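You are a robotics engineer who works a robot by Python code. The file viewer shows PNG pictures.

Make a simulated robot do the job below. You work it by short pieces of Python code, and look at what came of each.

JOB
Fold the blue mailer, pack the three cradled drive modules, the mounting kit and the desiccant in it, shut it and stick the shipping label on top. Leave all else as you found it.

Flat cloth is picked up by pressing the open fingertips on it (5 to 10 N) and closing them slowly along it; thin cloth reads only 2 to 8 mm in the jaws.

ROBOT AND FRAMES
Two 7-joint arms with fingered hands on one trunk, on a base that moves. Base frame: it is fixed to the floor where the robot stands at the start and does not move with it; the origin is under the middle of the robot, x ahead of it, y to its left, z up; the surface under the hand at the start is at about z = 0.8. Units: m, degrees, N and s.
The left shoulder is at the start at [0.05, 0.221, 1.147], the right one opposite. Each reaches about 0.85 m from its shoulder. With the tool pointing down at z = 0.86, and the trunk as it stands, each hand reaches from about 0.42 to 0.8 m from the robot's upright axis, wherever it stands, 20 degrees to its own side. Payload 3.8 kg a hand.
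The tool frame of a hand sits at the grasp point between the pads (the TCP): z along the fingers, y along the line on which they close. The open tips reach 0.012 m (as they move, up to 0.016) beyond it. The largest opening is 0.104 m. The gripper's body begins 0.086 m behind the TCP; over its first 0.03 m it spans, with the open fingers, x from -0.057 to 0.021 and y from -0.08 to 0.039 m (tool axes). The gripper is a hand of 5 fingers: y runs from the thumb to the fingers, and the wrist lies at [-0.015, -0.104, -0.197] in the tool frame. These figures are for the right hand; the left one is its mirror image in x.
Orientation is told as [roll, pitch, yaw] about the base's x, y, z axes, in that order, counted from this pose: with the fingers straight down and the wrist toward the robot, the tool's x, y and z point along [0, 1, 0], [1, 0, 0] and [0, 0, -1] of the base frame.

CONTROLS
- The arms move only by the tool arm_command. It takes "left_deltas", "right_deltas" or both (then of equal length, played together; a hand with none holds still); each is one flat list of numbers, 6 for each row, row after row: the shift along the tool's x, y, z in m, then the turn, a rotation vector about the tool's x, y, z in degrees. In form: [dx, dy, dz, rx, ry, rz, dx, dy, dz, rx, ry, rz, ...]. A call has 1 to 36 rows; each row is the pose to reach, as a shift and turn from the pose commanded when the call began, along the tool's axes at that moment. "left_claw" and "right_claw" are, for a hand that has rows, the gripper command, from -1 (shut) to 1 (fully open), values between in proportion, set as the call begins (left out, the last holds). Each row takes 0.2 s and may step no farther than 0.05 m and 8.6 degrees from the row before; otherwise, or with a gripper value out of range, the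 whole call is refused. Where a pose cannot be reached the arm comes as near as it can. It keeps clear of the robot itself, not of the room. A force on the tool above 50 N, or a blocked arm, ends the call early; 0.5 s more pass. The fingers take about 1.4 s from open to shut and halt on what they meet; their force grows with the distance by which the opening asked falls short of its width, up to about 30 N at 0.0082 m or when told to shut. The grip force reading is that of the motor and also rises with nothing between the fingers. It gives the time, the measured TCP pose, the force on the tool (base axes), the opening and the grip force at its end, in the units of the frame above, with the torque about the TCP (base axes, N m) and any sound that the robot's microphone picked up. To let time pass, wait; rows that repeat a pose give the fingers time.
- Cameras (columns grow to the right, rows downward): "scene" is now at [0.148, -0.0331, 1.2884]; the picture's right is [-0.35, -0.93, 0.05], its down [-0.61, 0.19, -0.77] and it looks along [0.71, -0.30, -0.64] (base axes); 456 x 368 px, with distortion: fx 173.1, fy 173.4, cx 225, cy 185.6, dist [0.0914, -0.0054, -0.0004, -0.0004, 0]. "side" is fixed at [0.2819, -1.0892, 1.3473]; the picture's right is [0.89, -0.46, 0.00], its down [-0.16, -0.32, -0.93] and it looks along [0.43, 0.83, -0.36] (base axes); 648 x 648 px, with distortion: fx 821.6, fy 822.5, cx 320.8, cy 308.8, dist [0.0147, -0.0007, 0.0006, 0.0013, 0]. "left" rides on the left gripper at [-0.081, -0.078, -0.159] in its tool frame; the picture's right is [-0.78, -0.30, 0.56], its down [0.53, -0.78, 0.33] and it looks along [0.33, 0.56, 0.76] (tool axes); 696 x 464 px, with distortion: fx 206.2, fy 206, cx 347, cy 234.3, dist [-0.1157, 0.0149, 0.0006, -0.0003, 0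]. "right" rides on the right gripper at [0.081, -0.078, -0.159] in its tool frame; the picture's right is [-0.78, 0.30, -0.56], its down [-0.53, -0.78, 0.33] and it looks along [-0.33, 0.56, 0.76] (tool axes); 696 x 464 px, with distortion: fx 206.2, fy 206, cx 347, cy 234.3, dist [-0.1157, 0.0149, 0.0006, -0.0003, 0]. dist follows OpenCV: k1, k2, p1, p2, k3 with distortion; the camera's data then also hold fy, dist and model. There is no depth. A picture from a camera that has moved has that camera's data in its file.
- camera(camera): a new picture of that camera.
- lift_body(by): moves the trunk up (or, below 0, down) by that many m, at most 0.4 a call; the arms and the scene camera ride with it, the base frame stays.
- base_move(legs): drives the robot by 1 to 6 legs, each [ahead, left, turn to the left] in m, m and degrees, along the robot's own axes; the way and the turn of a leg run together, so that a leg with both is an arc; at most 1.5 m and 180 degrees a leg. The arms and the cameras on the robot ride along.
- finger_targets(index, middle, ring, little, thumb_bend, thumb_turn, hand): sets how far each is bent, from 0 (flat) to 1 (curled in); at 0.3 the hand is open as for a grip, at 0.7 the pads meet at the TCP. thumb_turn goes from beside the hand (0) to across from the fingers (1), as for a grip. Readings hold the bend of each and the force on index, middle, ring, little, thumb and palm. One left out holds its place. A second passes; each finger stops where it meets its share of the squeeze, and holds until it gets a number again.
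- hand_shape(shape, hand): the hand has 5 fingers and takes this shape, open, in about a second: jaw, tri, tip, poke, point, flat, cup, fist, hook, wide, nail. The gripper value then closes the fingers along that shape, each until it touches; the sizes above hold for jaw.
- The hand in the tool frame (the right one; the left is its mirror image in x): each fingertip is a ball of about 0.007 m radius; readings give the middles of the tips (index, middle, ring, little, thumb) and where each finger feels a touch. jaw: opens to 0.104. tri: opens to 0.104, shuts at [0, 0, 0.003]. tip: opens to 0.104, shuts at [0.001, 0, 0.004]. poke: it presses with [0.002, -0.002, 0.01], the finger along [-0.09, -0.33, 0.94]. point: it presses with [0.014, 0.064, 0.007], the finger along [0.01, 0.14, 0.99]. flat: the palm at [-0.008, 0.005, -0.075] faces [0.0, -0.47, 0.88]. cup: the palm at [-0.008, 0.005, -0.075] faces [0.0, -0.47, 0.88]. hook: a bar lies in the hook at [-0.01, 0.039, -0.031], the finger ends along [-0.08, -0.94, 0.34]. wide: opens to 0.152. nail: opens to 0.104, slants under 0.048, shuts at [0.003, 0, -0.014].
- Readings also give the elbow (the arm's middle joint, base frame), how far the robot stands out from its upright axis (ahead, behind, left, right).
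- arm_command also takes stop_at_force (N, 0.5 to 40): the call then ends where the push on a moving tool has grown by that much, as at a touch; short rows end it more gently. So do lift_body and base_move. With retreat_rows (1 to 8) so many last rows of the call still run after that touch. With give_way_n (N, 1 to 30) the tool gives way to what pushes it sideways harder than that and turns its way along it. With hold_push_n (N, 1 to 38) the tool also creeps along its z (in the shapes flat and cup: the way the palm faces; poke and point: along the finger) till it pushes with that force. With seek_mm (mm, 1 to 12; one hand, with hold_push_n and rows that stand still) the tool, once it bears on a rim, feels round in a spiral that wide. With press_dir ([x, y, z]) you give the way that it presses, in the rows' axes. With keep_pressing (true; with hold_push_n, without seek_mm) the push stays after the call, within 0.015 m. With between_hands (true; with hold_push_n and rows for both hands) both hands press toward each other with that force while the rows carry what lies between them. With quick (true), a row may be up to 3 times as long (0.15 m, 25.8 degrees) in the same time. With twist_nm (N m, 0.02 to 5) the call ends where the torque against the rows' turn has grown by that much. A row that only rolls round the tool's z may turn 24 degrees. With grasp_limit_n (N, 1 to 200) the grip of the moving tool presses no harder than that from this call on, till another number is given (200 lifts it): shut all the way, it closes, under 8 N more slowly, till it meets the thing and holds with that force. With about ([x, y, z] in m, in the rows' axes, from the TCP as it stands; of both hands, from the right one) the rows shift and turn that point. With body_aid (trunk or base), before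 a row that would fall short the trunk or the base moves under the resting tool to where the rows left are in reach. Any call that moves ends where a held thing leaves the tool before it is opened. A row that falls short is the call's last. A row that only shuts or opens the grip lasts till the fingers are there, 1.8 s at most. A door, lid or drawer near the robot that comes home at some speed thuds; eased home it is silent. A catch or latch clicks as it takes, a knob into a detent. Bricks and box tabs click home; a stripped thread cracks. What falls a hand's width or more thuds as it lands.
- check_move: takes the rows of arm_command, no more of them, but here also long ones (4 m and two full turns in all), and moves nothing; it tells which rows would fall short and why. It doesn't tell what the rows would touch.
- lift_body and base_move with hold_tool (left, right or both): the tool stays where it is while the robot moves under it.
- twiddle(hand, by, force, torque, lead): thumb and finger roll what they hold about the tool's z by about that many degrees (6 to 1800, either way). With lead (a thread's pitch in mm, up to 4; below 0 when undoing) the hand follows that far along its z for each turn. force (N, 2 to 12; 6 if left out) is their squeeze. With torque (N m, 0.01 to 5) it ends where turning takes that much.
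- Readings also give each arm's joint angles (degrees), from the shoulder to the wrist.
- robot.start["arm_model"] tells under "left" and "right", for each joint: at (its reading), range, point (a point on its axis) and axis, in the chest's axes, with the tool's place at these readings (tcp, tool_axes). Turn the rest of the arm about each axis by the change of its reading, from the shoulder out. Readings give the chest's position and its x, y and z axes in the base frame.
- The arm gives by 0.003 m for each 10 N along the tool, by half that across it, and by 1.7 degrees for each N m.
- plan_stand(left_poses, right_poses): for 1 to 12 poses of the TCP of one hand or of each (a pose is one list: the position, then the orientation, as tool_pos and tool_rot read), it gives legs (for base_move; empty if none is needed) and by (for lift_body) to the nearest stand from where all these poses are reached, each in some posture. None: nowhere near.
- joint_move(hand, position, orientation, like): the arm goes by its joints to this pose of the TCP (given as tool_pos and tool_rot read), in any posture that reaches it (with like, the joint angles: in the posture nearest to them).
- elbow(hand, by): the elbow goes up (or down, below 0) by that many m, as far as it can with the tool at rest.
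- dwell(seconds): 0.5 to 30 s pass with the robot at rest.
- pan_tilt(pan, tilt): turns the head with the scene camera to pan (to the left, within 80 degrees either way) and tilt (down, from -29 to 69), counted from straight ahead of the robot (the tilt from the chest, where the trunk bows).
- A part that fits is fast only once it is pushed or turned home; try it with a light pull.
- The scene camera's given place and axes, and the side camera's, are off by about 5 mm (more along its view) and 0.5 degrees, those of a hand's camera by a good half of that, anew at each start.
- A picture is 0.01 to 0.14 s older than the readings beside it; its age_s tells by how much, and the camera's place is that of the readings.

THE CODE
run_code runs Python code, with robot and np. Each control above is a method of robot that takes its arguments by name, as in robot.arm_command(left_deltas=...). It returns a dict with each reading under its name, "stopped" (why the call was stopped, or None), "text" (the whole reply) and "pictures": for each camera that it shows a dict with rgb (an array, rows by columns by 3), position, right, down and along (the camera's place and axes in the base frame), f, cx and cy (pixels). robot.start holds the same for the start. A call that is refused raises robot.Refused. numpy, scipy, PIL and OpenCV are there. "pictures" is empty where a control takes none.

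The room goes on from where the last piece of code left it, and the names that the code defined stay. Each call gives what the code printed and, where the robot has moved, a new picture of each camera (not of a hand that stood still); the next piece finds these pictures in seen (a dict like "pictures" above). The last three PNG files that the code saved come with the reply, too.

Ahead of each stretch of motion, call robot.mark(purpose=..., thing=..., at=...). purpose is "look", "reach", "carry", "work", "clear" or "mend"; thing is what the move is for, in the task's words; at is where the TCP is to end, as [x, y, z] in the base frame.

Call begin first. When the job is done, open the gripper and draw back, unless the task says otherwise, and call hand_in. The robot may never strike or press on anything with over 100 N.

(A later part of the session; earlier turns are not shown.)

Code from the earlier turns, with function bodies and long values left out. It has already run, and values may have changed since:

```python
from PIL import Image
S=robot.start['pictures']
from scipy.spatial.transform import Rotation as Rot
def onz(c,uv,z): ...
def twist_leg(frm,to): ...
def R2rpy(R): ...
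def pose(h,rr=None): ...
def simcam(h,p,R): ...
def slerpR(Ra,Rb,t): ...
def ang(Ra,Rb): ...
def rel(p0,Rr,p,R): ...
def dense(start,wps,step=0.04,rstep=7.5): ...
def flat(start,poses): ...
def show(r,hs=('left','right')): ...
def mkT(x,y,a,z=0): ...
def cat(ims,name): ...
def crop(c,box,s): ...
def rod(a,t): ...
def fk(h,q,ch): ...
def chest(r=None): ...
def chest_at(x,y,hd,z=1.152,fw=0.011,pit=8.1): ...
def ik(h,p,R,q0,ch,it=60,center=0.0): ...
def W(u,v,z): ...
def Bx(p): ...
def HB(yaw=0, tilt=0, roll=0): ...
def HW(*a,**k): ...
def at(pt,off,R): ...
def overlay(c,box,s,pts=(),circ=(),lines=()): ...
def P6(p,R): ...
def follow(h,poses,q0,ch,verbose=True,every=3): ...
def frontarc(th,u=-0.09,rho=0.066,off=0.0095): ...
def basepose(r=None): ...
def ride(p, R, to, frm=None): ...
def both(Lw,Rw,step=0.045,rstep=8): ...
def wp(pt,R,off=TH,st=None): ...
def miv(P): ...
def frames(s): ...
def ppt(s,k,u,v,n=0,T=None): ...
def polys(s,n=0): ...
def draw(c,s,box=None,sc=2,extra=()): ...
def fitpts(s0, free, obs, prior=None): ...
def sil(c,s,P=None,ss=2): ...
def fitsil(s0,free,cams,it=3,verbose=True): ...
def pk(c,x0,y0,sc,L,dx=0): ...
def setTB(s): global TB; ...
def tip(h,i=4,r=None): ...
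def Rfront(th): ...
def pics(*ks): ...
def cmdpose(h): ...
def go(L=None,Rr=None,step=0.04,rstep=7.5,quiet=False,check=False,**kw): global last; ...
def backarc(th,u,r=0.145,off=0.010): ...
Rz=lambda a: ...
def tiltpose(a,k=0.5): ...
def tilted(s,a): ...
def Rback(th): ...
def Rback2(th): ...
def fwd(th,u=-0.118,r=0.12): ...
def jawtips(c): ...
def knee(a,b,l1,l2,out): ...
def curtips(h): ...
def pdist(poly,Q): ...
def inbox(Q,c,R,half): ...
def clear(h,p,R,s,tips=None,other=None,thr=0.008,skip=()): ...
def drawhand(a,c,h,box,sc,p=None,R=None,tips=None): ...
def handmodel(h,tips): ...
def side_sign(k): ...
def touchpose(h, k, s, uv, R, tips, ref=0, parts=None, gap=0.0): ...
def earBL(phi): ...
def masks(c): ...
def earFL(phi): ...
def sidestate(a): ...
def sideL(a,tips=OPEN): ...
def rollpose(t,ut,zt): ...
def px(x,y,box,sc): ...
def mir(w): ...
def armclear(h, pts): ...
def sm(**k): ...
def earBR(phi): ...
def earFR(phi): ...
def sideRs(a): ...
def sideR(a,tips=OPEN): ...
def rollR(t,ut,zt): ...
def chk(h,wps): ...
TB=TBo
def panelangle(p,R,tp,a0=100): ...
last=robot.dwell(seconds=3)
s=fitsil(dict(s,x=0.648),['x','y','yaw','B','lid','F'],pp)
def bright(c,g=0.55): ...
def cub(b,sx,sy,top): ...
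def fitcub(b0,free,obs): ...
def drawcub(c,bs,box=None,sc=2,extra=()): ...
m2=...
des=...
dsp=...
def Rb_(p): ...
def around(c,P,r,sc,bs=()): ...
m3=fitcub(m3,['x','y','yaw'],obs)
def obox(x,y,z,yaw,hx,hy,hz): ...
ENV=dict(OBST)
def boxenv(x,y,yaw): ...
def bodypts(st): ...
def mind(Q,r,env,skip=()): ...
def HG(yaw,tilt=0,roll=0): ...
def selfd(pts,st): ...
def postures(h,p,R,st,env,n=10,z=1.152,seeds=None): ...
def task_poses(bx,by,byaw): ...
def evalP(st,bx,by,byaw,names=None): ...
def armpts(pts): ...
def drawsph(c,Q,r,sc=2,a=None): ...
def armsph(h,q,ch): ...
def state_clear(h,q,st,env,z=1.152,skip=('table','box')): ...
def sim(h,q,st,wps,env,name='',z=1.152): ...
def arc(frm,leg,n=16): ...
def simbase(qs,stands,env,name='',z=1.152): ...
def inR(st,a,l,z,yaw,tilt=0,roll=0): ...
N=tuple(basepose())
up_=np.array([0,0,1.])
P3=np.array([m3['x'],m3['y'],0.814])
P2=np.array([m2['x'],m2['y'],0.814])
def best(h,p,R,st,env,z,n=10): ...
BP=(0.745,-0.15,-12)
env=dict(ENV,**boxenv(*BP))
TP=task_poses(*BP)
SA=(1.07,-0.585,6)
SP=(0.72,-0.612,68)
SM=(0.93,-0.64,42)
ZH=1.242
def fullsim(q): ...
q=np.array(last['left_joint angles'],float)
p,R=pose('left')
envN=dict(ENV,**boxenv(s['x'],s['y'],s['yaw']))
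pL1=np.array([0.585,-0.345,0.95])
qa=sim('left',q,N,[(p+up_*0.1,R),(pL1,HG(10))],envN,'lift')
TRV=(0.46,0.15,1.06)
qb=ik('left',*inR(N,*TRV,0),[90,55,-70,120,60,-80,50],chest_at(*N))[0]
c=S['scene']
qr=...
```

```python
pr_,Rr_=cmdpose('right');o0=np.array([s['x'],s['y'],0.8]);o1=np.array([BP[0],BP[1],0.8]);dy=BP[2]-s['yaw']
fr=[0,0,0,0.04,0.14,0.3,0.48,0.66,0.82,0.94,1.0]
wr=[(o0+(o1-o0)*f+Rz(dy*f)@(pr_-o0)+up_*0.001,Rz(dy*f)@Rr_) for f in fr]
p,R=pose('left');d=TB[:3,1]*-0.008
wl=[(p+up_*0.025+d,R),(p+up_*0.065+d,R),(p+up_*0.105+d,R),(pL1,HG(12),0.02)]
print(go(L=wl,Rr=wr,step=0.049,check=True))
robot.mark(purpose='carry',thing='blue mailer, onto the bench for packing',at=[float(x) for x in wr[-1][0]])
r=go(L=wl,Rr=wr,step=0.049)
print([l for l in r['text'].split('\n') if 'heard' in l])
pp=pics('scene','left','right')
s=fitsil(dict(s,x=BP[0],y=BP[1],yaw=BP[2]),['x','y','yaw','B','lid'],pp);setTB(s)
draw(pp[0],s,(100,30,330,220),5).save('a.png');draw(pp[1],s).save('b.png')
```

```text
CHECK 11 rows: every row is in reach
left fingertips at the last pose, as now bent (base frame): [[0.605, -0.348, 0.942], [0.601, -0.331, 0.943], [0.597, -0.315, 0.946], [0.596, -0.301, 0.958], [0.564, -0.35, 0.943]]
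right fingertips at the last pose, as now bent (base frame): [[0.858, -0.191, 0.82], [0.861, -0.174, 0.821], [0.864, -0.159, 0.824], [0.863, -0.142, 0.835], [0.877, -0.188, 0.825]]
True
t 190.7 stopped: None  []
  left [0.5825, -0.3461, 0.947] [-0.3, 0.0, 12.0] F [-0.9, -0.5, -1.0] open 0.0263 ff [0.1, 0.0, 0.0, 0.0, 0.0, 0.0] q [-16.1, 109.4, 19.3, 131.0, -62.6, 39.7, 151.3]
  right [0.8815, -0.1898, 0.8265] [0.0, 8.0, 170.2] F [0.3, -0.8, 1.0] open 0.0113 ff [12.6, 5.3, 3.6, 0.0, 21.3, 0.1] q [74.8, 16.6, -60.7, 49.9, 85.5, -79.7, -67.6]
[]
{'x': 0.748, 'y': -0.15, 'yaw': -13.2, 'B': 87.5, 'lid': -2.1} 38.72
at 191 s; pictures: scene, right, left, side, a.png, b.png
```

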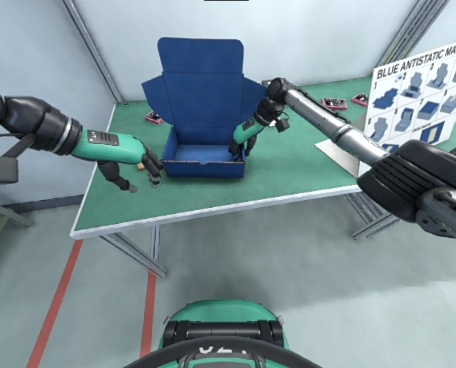

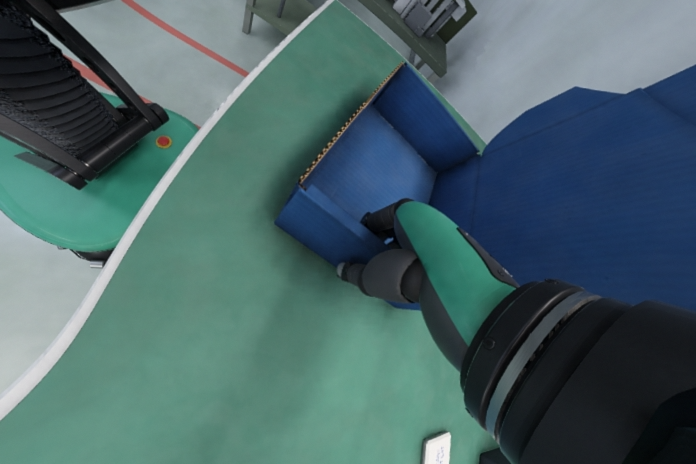

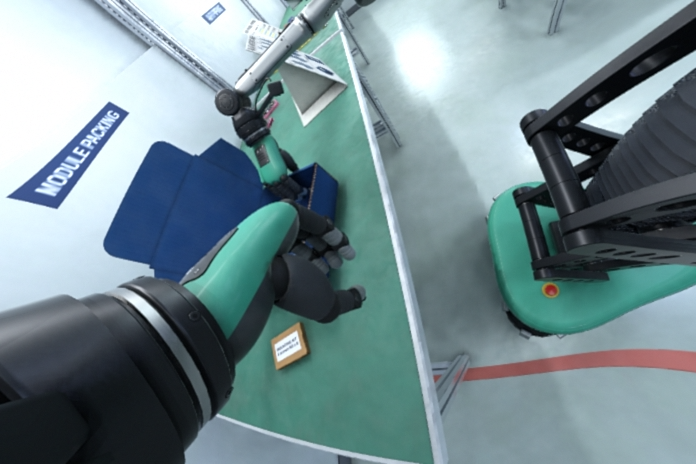

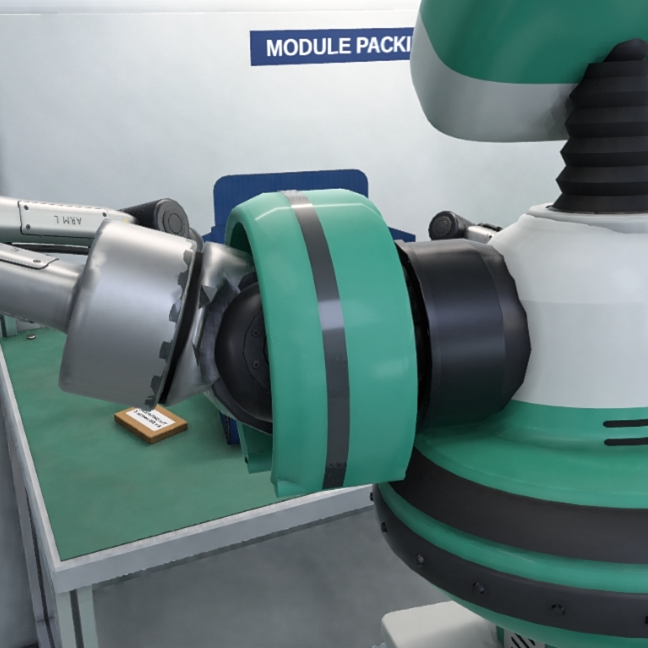

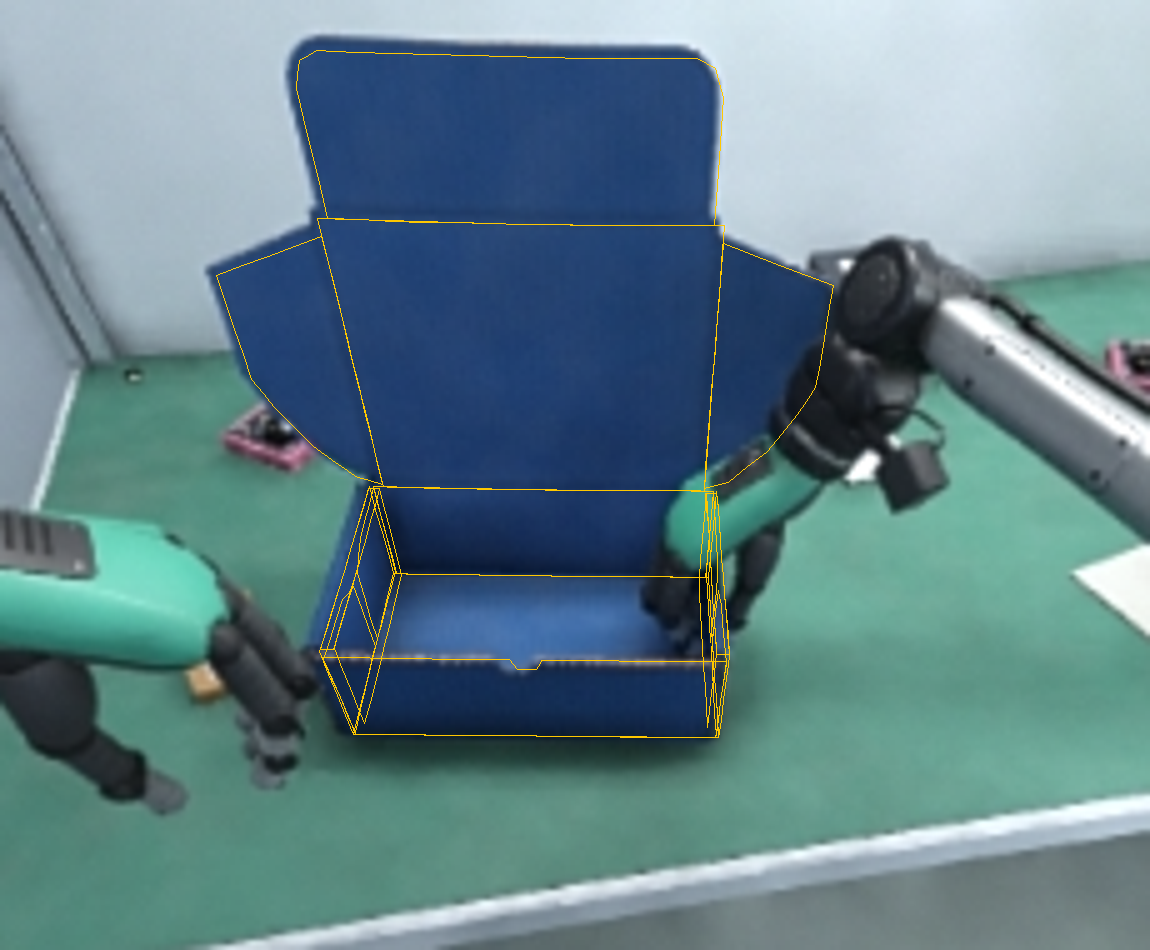

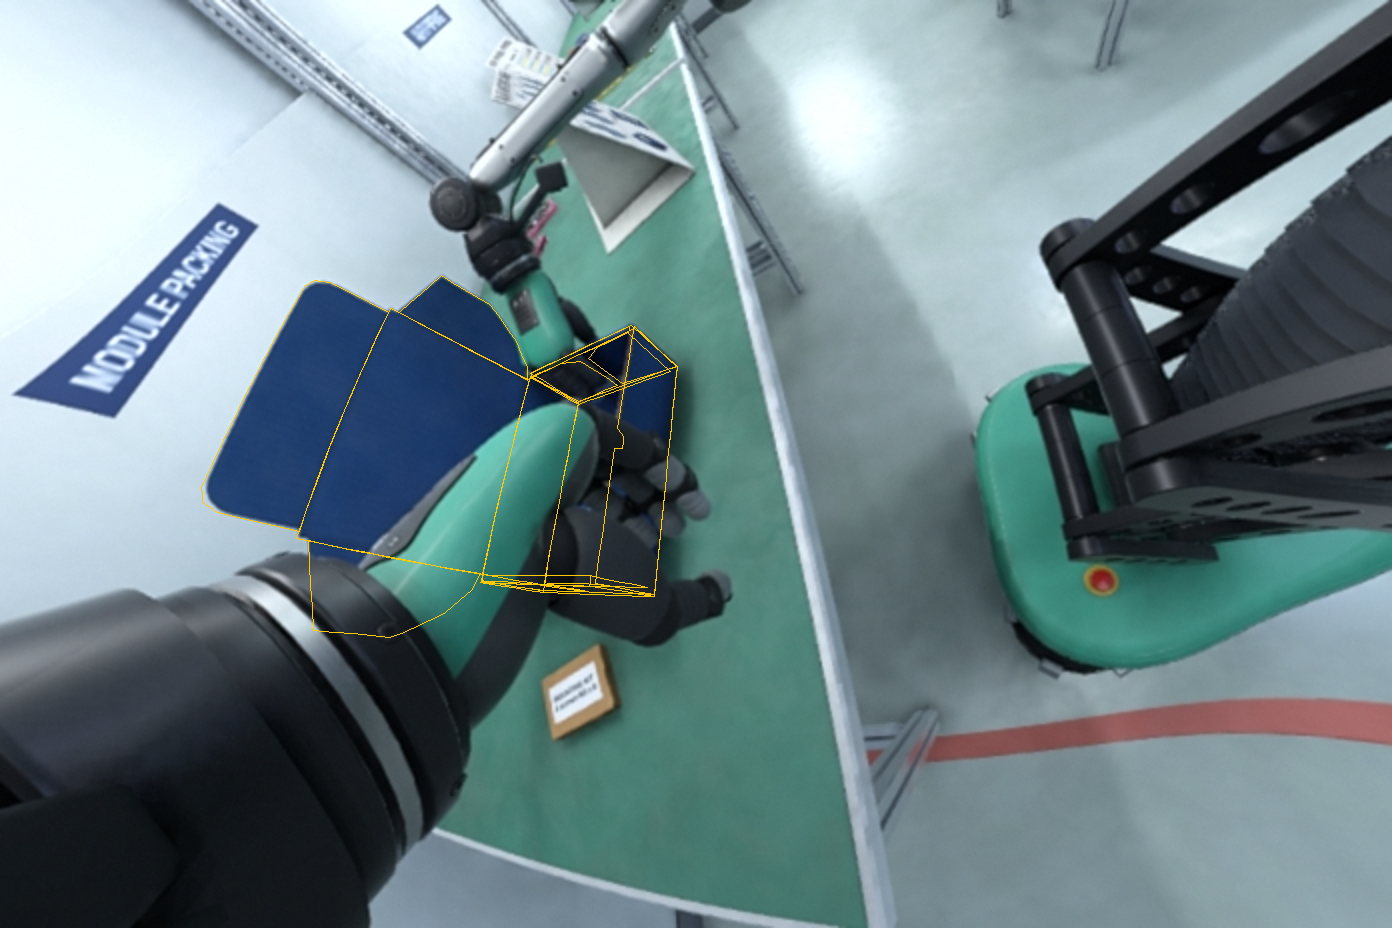

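```python
p,R=cmdpose('right');b=Bx(p);print(b)
wr=[(W(b[0]-0.012,b[1],b[2]+0.002),R,0.007),(W(b[0]-0.016,b[1]-0.003,0.07),HW(92,-4)),(W(b[0]-0.01,b[1]-0.012,0.115),HW(88,0)),(W(0.165,-0.07,0.125),HW(70,0))]
print([(Bx(p),c) for p,R in dense(pose('right'),wr) if (c:=clear('right',p,R,s,jawtips(-0.25)))])
robot.mark(purpose='clear',thing='right side wall of the blue mailer',at=[float(x) for x in wr[-1][0]])
r=go(Rr=wr,right_claw=-0.25);print([l for l in r['text'].split('\n') if 'heard' in l])
pp=pics('scene','left','right')
s=fitsil(s,['x','y','yaw','B','lid'],pp);setTB(s)
crop(pp[0],(150,110,260,190),10).save('a.png');draw(pp[2],s).save('b.png')
```

```text
[ 0.1391 -0.0083  0.0265]
[(array([ 0.1331, -0.0083,  0.0275]), [('iR', 'index', 2)])]
t 193.0 stopped: None  []
  right [0.8927, -0.2572, 0.9242] [0.0, 0.1, 146.7] F [0.0, 0.1, 0.2] open 0.0394 ff [0.1, 0.0, 0.0, 0.1, 0.0, 0.0] q [69.8, 42.0, -55.4, 93.2, 86.0, -71.9, -27.5]
['heard: click, click, click, click']
{'x': 0.7375, 'y': -0.1459, 'yaw': -14.4, 'B': 86.8, 'lid': -1.4} 45.67
at 193 s; pictures: scene, right, side, a.png, b.png
```

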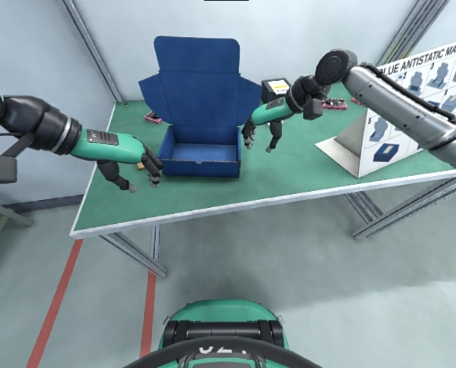

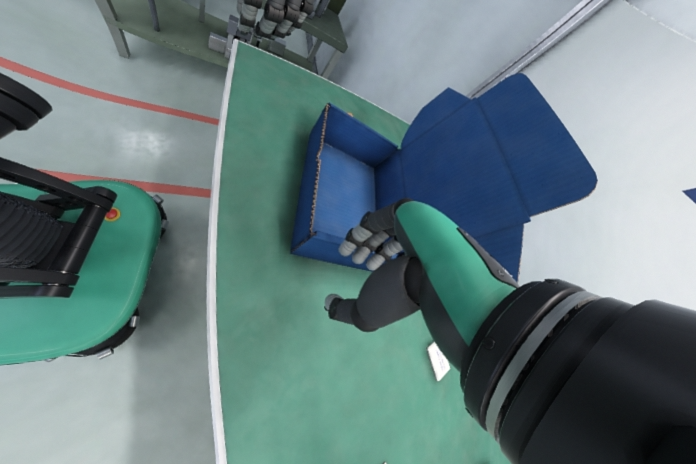

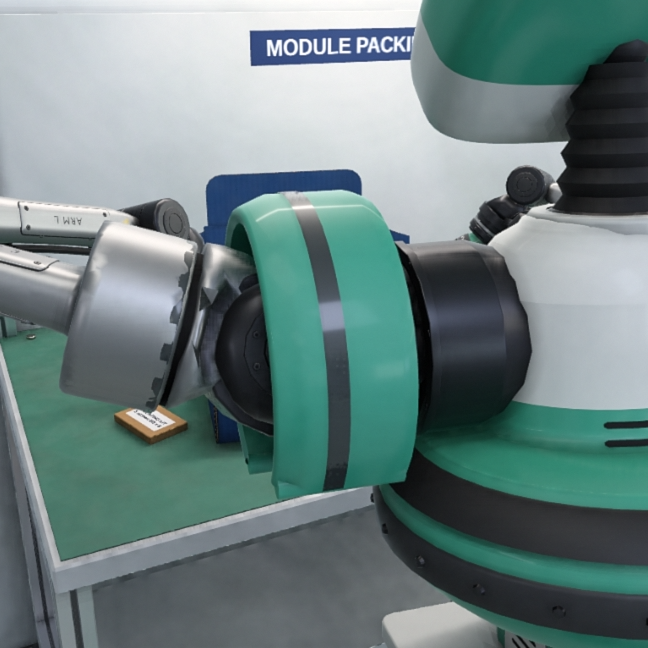

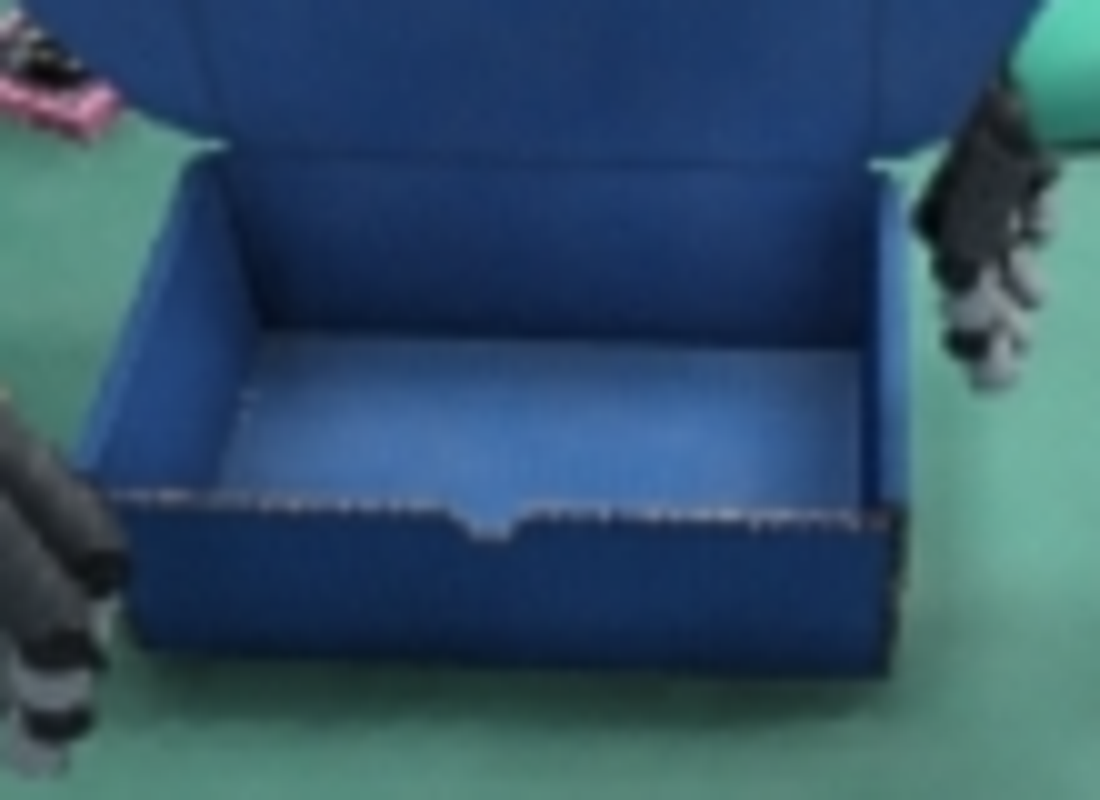

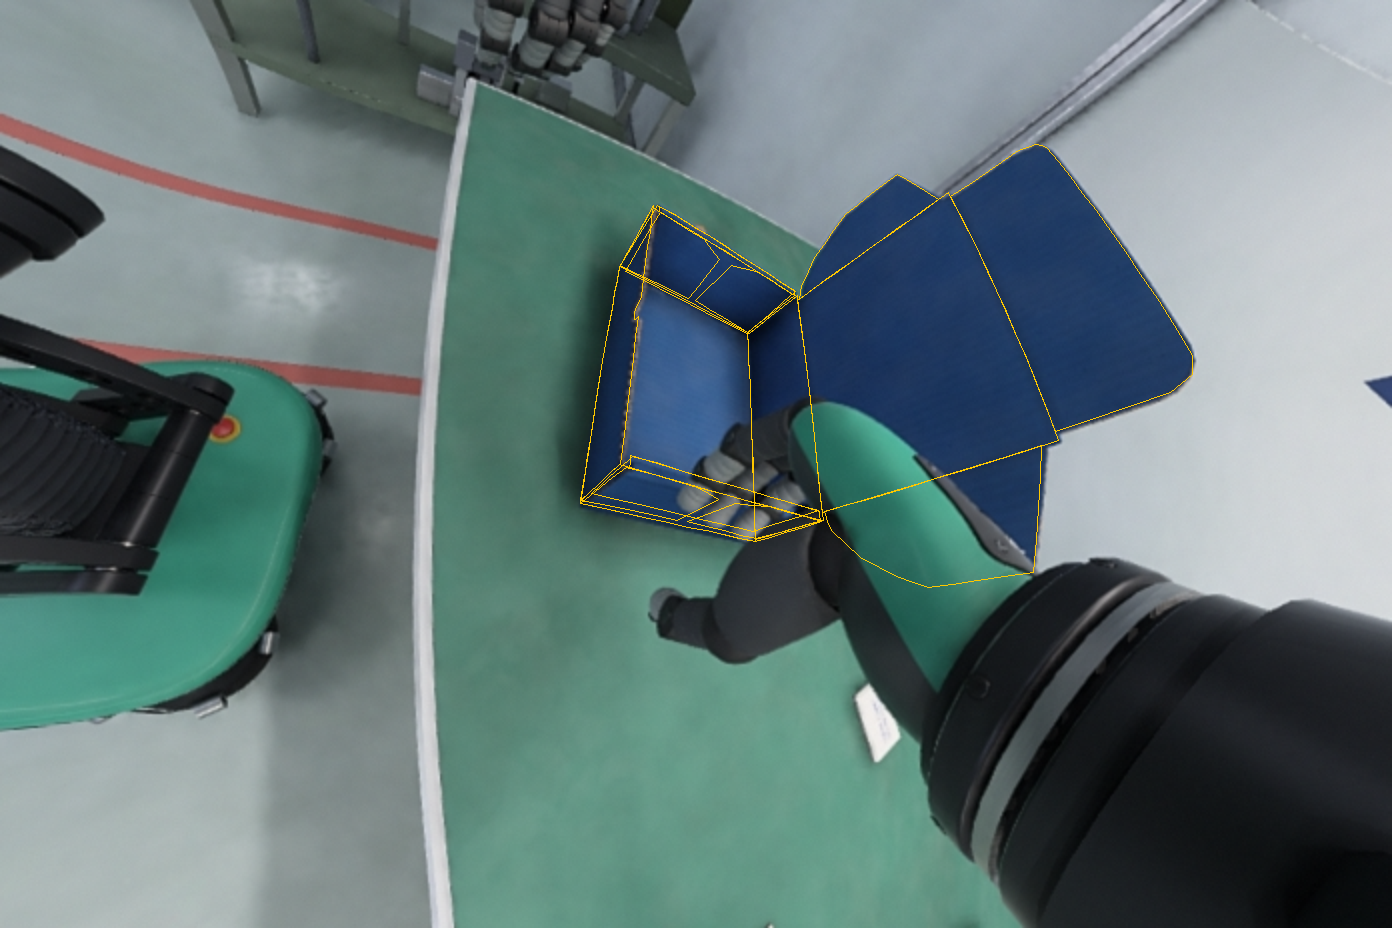

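```python
BP=(s['x'],s['y'],s['yaw']);env=dict(ENV,**boxenv(*BP));TP=task_poses(*BP);N=tuple(basepose())
wr=[(np.array([1.04,-0.38,0.92]),HG(110,0)),inR(N,0.40,-0.50,0.885,-10)]
qr=sim('right',np.array(last['right_joint angles'],float),N,wr,env,'right rest')
trv=inR(N,0.47,0.14,1.07,15)
qb=ik('left',*trv,[90,50,-75,120,50,-80,60],chest_at(*N))[0];print(qb.round())
simbase({'left':qb,'right':qr},[N,(0.9,-0.69,42),SA],env,'N->A',ZH)
simbase({'right':qr},[SA,SM,SP],env,'A->P',ZH);simbase({'right':qr},[SP,(0.72,-0.612,70)],env,'low',1.152)
qa=np.array(last['left_joint angles'],float)
print([state_clear('left',qa+(qb-qa)*t,N,env,skip=())[1] for t in np.linspace(0,1,7)])
go(Rr=wr,check=True)
```

```text
right rest [48, 114, -64, 117, 77, -28, 31] elb [ 1.16 -0.87  1.23] err 0.0 dq 5 jm 20 (0.153, 'lid', 'wr') (0.074, 'card', 'ring')
[  99.   49.  -69.  123.   64. -105.   80.]
N->A body (0.048, 'table', [1.03, -0.6, 12.75]) {'left': [(0.087, 'tuck', 'elb'), (0.085, 'tuck', 'ring')], 'right': [(0.298, 'prop02', 'wr'), (0.171, 'card', 'index')]}
A->P body (0.036, 'table', [1.0, -0.6, 21.75]) {'right': [(0.229, 'prop02', 'wr'), (0.13, 'card', 'index')]}
low body (0.047, 'table', [0.72, -0.61, 68.12]) {'right': [(0.194, 'prop02', 'wr'), (0.063, 'card', 'index')]}
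[(0.112, 'box', 'ring'), (0.169, 'box', 'thumb'), (0.156, 'tuck', 'ring'), (0.163, 'tuck', 'thumb'), (0.117, 'tuck', 'index'), (0.094, 'tuck', 'index'), (0.174, 'lid', 'index')]
CHECK 11 rows: every row is in reach
right fingertips at the last pose, as now bent (base frame): [[1.252, -0.455, 0.882], [1.267, -0.462, 0.882], [1.283, -0.468, 0.886], [1.297, -0.471, 0.898], [1.236, -0.507, 0.883]]
at 193 s; pictures: scene, side
```

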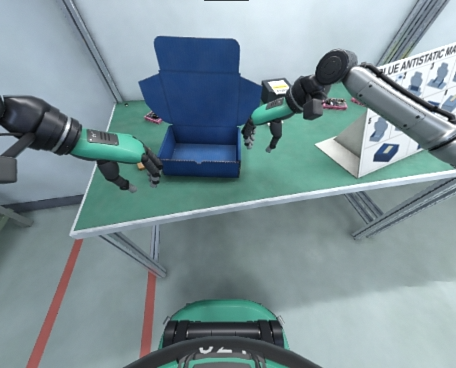

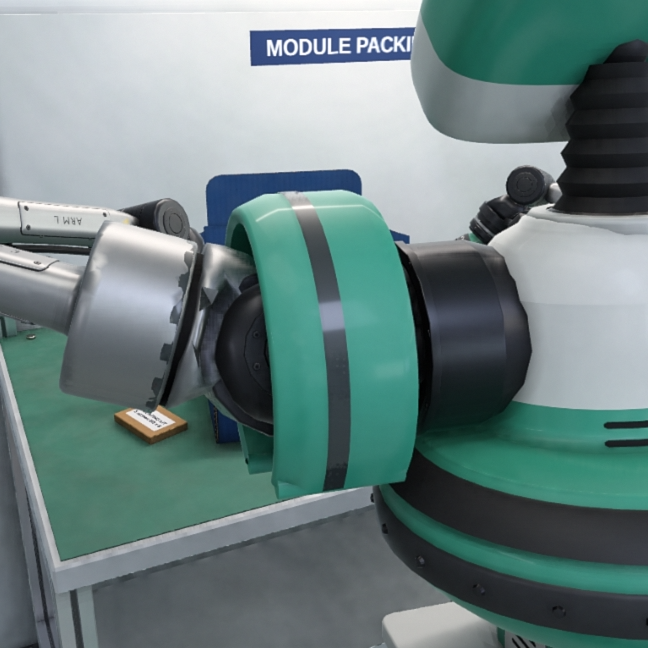

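```python
qa=np.array(last['right_joint angles'],float)
for qq in ([0,25,15,100,20,-70,0],[-5,25,25,100,20,-75,0],[0,30,25,105,30,-70,0],[-10,20,30,100,20,-75,10]):
    qq=np.array(qq,float);p,R,pts,_=fk('right',qq,chest_at(*N));Tb=mkT(*N)
    print(qq,((p-Tb[:3,3])@Tb[:3,:3]).round(2),R2rpy(R).round(),pts[3].round(2))
    print('  path',min(state_clear('right',qa+(qq-qa)*t,N,env,skip=())[1] for t in np.linspace(0,1,15)),min(state_clear('right',qa+(qq-qa)*t,N,env,skip=())[0] for t in np.linspace(0,1,15)))
    simbase({'right':qq},[N,(0.9,-0.69,42),SA,SM,SP],env,'  ',ZH);simbase({'right':qq},[SP,(0.72,-0.612,70)],env,'  low',1.152)
```

```text
[  0.  25.  15. 100.  20. -70.   0.] [ 0.43 -0.44  0.69] [-6.  9. 66.] [ 1.02 -0.8   0.88]
  path (-0.028, 'table', 'palm') (0.05, 'table', 'wr')
   body (0.036, 'table', [1.0, -0.6, 21.75]) {'right': [(0.087, 'card', 'wr'), (-0.025, 'table', 'index')]}
  low body (0.047, 'table', [0.72, -0.61, 68.12]) {'right': [(0.008, 'table', 'wr'), (-0.033, 'table', 'thumbB')]}
[ -5.  25.  25. 100.  20. -75.   0.] [ 0.37 -0.5   0.68] [-8. 15. 57.] [ 1.02 -0.83  0.89]
  path (-0.028, 'table', 'palm') (0.065, 'table', 'wr')
   body (0.036, 'table', [1.0, -0.6, 21.75]) {'right': [(0.125, 'table', 'wr'), (0.011, 'table', 'indexP')]}
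  low body (0.047, 'table', [0.72, -0.61, 68.12]) {'right': [(0.045, 'table', 'wr'), (0.003, 'table', 'palm')]}
[  0.  30.  25. 105.  30. -70.   0.] [ 0.45 -0.49  0.78] [-2. -1. 63.] [ 1.05 -0.81  0.9 ]
  path (-0.021, 'table', 'middle') (0.095, 'card', 'wr')
   body (0.036, 'table', [1.0, -0.6, 21.75]) {'right': [(0.155, 'prop02', 'wr'), (0.032, 'card', 'index')]}
  low body (0.047, 'table', [0.72, -0.61, 68.12]) {'right': [(0.09, 'table', 'wr'), (-0.025, 'table', 'index')]}
[-10.  20.  30. 100.  20. -75.  10.] [ 0.32 -0.5   0.65] [-3. 18. 43.] [ 1.   -0.85  0.88]
  path (-0.029, 'table', 'palm') (0.052, 'table', 'wr')
   body (0.036, 'table', [1.0, -0.6, 21.75]) {'right': [(0.131, 'table', 'wr'), (0.067, 'table', 'indexP')]}
  low body (0.047, 'table', [0.72, -0.61, 68.12]) {'right': [(0.074, 'table', 'wr'), (0.03, 'table', 'cam')]}
at 193 s; pictures: none, as the robot has not moved
```

```python
wr=[(np.array([1.04,-0.38,0.92]),HG(115,0)),inR(N,0.41,-0.50,0.89,5)]
robot.mark(purpose='clear',thing='right hand out of the way',at=[float(x) for x in wr[-1][0]])
r=go(Rr=wr,step=0.048,rstep=8.4,right_claw=0.4)
robot.mark(purpose='reach',thing='far drive module behind the card',at=[float(x) for x in trv[0]])
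last=robot.joint_move(hand='left',position=[float(x) for x in trv[0]],orientation=[float(x) for x in R2rpy(trv[1])],like=[float(x) for x in qb]);show(last,['left'])
last=robot.lift_body(by=0.09);show(last);print(last['chest position'],last['chest axes'],last['left_elbow'],last['stands out'])
```

```text
t 195.3 stopped: None  []
  right [1.2485, -0.4742, 0.8923] [0.1, -0.2, 82.5] F [0.5, 0.3, 0.7] open 0.0733 ff [0.0, 0.0, 0.1, 0.0, 0.1, 0.0] q [48.7, 113.3, -62.7, 112.5, 104.3, -28.3, -6.7]
t 199.4 stopped: None  []
  left [0.6383, -0.2762, 1.0707] [-0.2, 0.0, 92.6] F [0.1, 0.8, -0.1] open 0.0263 ff [0.1, 0.0, 0.0, 0.0, 0.1, 0.1] q [99.0, 49.1, -67.5, 123.4, 64.8, -105.7, 80.0]
t 201.1 stopped: None  []
  left [0.6369, -0.2764, 1.1592] [0.0, 0.2, 92.5] F [0.4, 0.2, 0.4] open 0.0263 ff [0.1, 0.0, 0.1, 0.0, 0.0, 0.0] q [74.9, 39.6, -48.9, 118.8, 49.8, -114.8, 69.0]
  right [1.2493, -0.4728, 0.9789] [-0.1, 0.0, 82.6] F [-0.2, -0.5, 0.2] open 0.0733 ff [0.1, 0.0, 0.0, 0.0, 0.0, 0.1] q [41.6, 107.2, -58.9, 107.6, 100.1, -30.7, -3.9]
[0.6716, -0.7765, 1.2416] [[0.217, 0.9745, -0.057], [-0.9761, 0.2173, 0.0001], [0.0125, 0.0556, 0.9984]] [0.3508, -0.4253, 1.1803] [0.523, 0.375, 0.464, 0.564]
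at 201 s; pictures: scene, right, left, side
```

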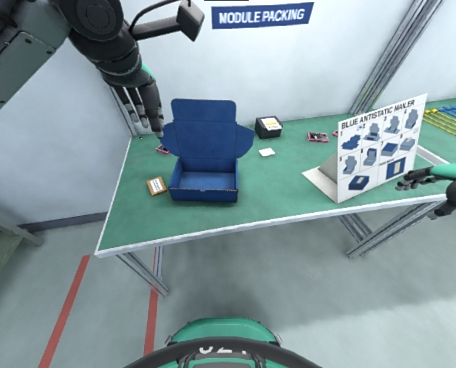

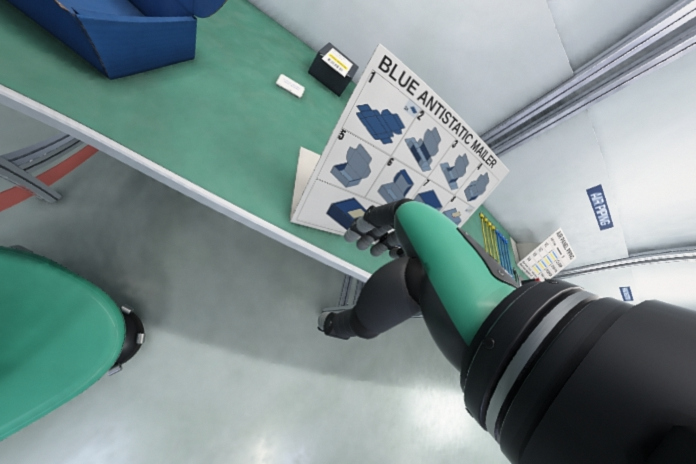

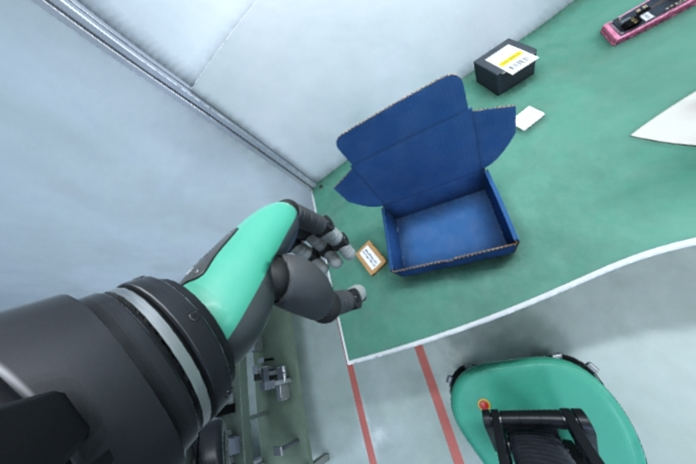

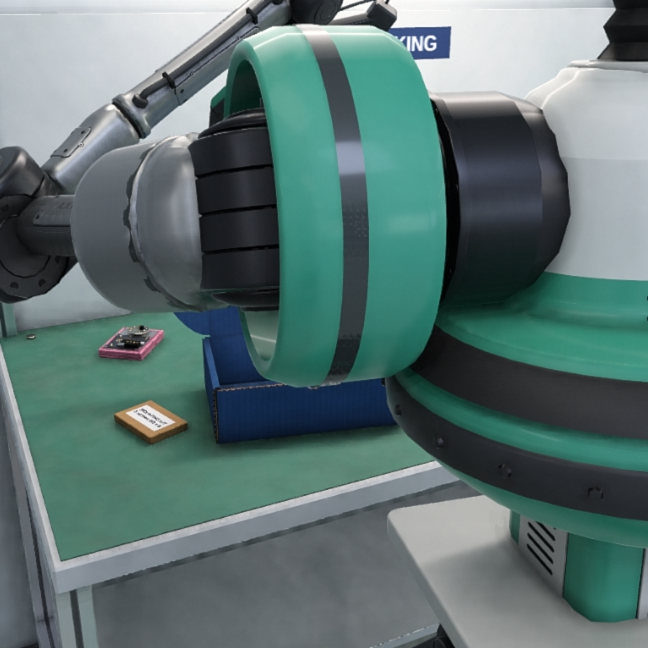

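```python
def chest_at(x,y,hd,z=1.152,fw=None,pit=None):
    f=(z-1.152)/0.09;fw=0.011-0.022*f if fw is None else fw;pit=8.1-4.8*f if pit is None else pit
    Q=Rz(hd);return np.array([x,y,0])+Q@np.array([fw,0,z]),Q@Rot.from_euler('y',pit,degrees=True).as_matrix()
pp=[seen['scene'],seen['left'],seen['right'],seen['side']]
s=fitsil(s,['x','y','yaw','B','lid','F'],pp[1:3]);setTB(s)
ql=np.array(last['left_joint angles'],float);qr=np.array(last['right_joint angles'],float);N=tuple(basepose());print(N)
SA=(1.09,-0.588,6)
for mid in [(0.92,-0.70,42),(0.95,-0.72,40)]: simbase({'left':ql,'right':qr},[N,mid,SA],env,'N->A',ZH)
simbase({'left':ql,'right':qr},[N,SA],env,'direct',ZH)
o=best('left',P3,HG(28),SA,ENV,ZH,14);print([(x[0][0],float(x[2][2])) for x in o],o[len(o)//2][1])
o=best('left',P2,HG(-24),SA,ENV,ZH,14);print([(x[0][0],float(x[2][2])) for x in o],o[len(o)//2][1])
cardP=[[1.222,-0.347,0.8],[1.63,-0.251,0.8],[1.186,-0.194,1.063],[1.594,-0.098,1.063],[1.175,-0.155,0.8]]
drawcub(pp[2],[des,dsp],(250,0,560,260),4,cardP).save('a.png');drawcub(pp[0],[des,dsp,m2,m3],(240,70,456,220),6,cardP).save('b.png')
```

```text
{'x': 0.7371, 'y': -0.1492, 'yaw': -14.7, 'B': 86.0, 'lid': -1.0, 'F': 95.0} 4.13
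(0.6725, -0.7657, 77.4)
N->A body (0.051, 'table', [1.07, -0.6, 10.5]) {'left': [(0.045, 'card', 'elb'), (0.089, 'card', 'middle')], 'right': [(0.29, 'prop02', 'wr'), (0.16, 'card', 'index')]}
N->A body (0.052, 'table', [1.09, -0.59, 6.0]) {'left': [(0.045, 'card', 'elb'), (0.091, 'card', 'middle')], 'right': [(0.291, 'prop02', 'wr'), (0.162, 'card', 'index')]}
direct body (0.016, 'table', [0.94, -0.58, 28.31]) {'left': [(0.014, 'tuck', 'elb'), (0.056, 'tuck', 'middle')], 'right': [(0.296, 'prop02', 'wr'), (0.169, 'card', 'index')]}
[(0.015, 1.1), (0.027, 1.11), (0.046, 1.13), (0.05, 1.14), (0.054, 1.14), (0.05, 1.14), (0.063, 1.15), (0.068, 1.16), (0.076, 1.17), (0.075, 1.17), (0.081, 1.18), (0.087, 1.19), (0.087, 1.19), (0.088, 1.2)] [57, 67, -81, 55, 82, -26, 17]
[(0.102, 1.16), (0.104, 1.18), (0.104, 1.19), (0.104, 1.19), (0.104, 1.19), (0.104, 1.19), (0.104, 1.19), (0.104, 1.19), (0.104, 1.19), (0.104, 1.19), (0.104, 1.19), (0.104, 1.19), (0.104, 1.19), (0.104, 1.21)] [55, 81, -94, 51, 162, -49, -98]
at 201 s; pictures: a.png, b.png
```

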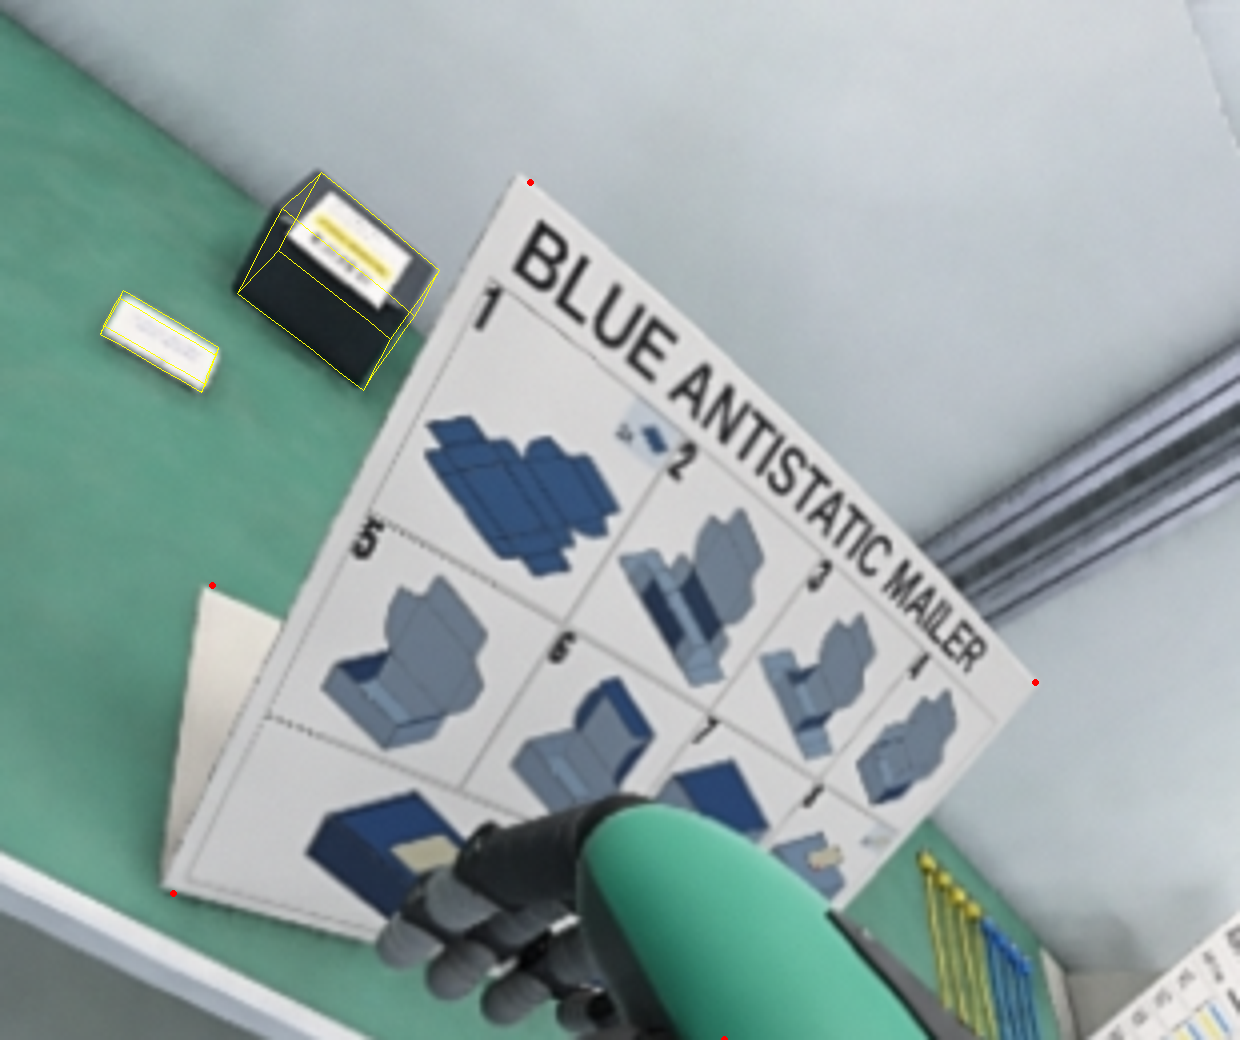

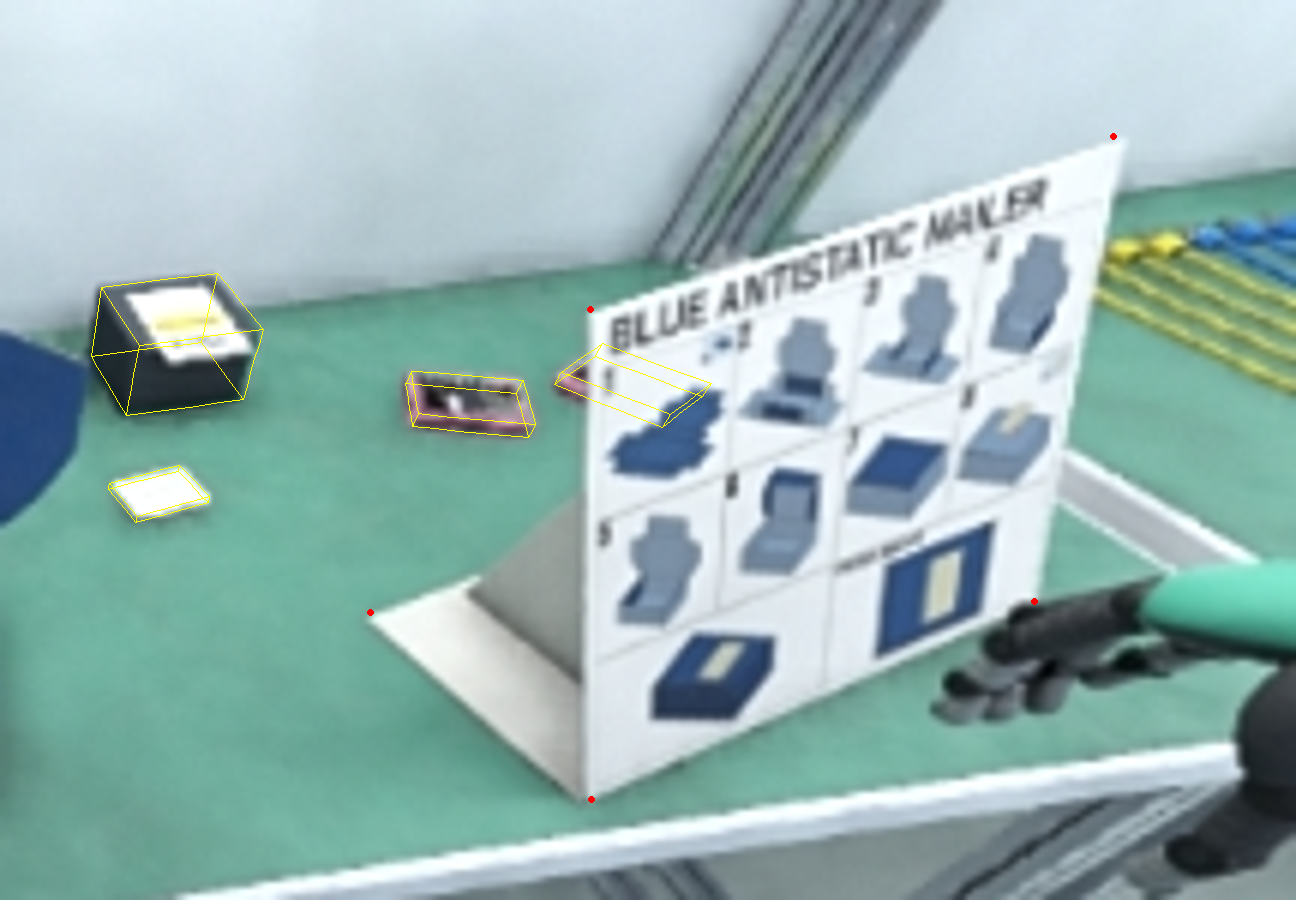

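```python
s['F']=88;BP=(s['x'],s['y'],s['yaw']);env=dict(ENV,**boxenv(*BP));TP=task_poses(*BP)
mid=(0.92,-0.70,42)
legs=[twist_leg(N,mid),twist_leg(mid,SA)];print(np.round(legs,3))
robot.mark(purpose='reach',thing='far drive module behind the card',at=[float(x) for x in inR(SA,0.47,0.14,1.16,15)[0]])
last=robot.base_move(legs=legs);show(last);print(basepose(),last['left_elbow'],last['chest position'])
```

```text
[[  0.185  -0.183 -35.4  ]
 [  0.204   0.034 -36.   ]]
t 205.4 stopped: None  []
  left [1.5356, -0.3975, 1.1601] [-0.1, 0.2, 21.0] F [-0.6, -0.1, -0.2] open 0.0263 ff [0.1, 0.0, 0.1, 0.0, 0.1, 0.1] q [75.1, 39.6, -48.9, 118.7, 49.9, -114.8, 69.0]
  right [1.5454, -1.0415, 0.9808] [-0.2, -0.2, 11.0] F [0.4, 0.0, -0.7] open 0.0733 ff [0.1, 0.1, 0.1, 0.0, 0.0, 0.1] q [41.7, 107.3, -58.9, 107.7, 100.2, -30.8, -4.0]
[1.0852, -0.585, 6.0] [1.3062, -0.1749, 1.1831] [1.0746, -0.5896, 1.24]
at 205 s; pictures: scene, right, left, side
```

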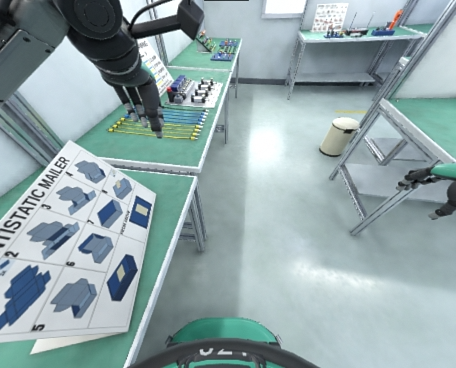

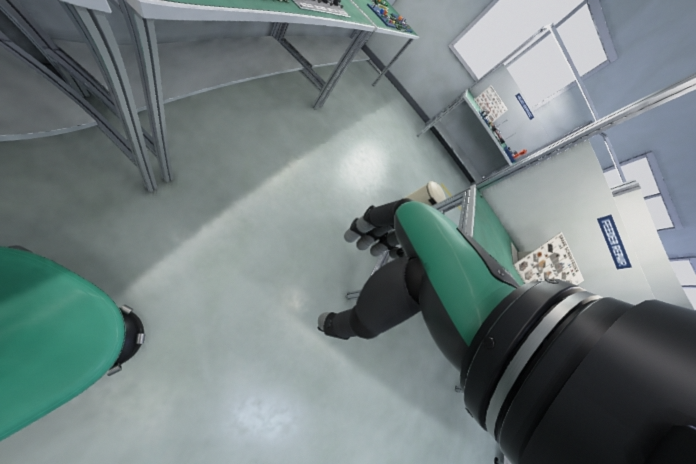

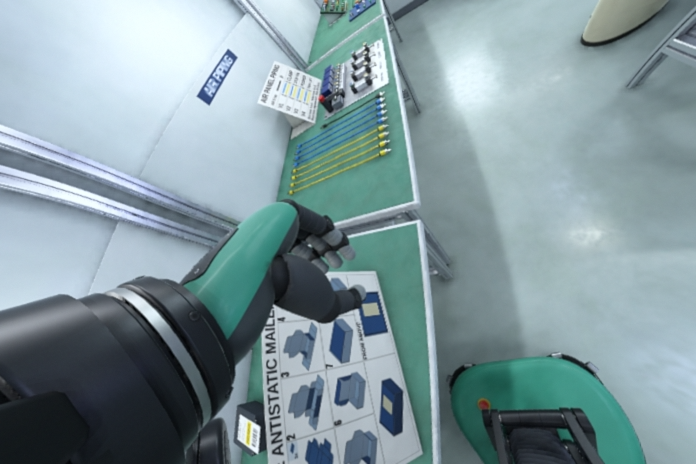

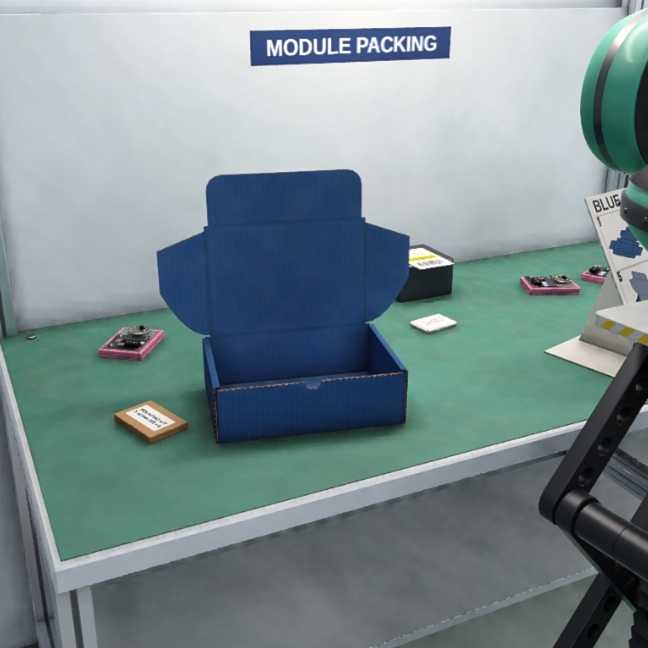

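```python
def stat(h='left',e=None):
    q=np.array(last[h+'_joint angles'],float);ch=chest();n,Q,r,pts=armsph(h,q,ch);e=e or env;d=mind(Q,r,e)
    p,R=pose(h);hn,hp,hr=handmodel(h,curtips(h));dh=mind(hp@R.T+p,hr,e,('table','box'))
    print('  elbow',last[h+'_elbow'],'arm',round(d[0],3),d[1],n[d[2]],'hand',round(dh[0],3),dh[1],hn[dh[2]],'chest z',last['chest position'][2])
SA=tuple(basepose())
w=[(np.array([1.535,-0.12,1.15]),HG(26)),(P3+[-0.008,-0.02,0.30],HG(28))]
sim('left',np.array(last['left_joint angles'],float),SA,w,env,'over',ZH)
robot.mark(purpose='reach',thing='drive module 3',at=[float(x) for x in P3])
r=go(L=w,step=0.048,left_claw=1);stat()
pp=pics('left','side');drawcub(pp[0],[m2,m3]).save('a.png')
```

```text
over [42, 64, -3, 79, 51, -85, 11] elb [ 1.17 -0.09  1.16] err 0.0 dq 4 jm 2 (0.027, 'card', 'elb') (0.069, 'card', 'thumb')
t 207.8 stopped: None  []
  left [1.5402, 0.0469, 1.1154] [-0.5, 0.1, 28.0] F [0.0, 0.1, -0.8] open 0.0969 ff [0.0, 0.0, 0.1, 0.0, 0.1, 0.1] q [63.6, 78.6, -41.4, 77.5, 69.6, -72.0, 17.1]
  elbow [1.1334, -0.077, 1.2187] arm 0.125 card up hand 0.138 card thumb chest z 1.2394
at 208 s; pictures: scene, left, side, a.png
```

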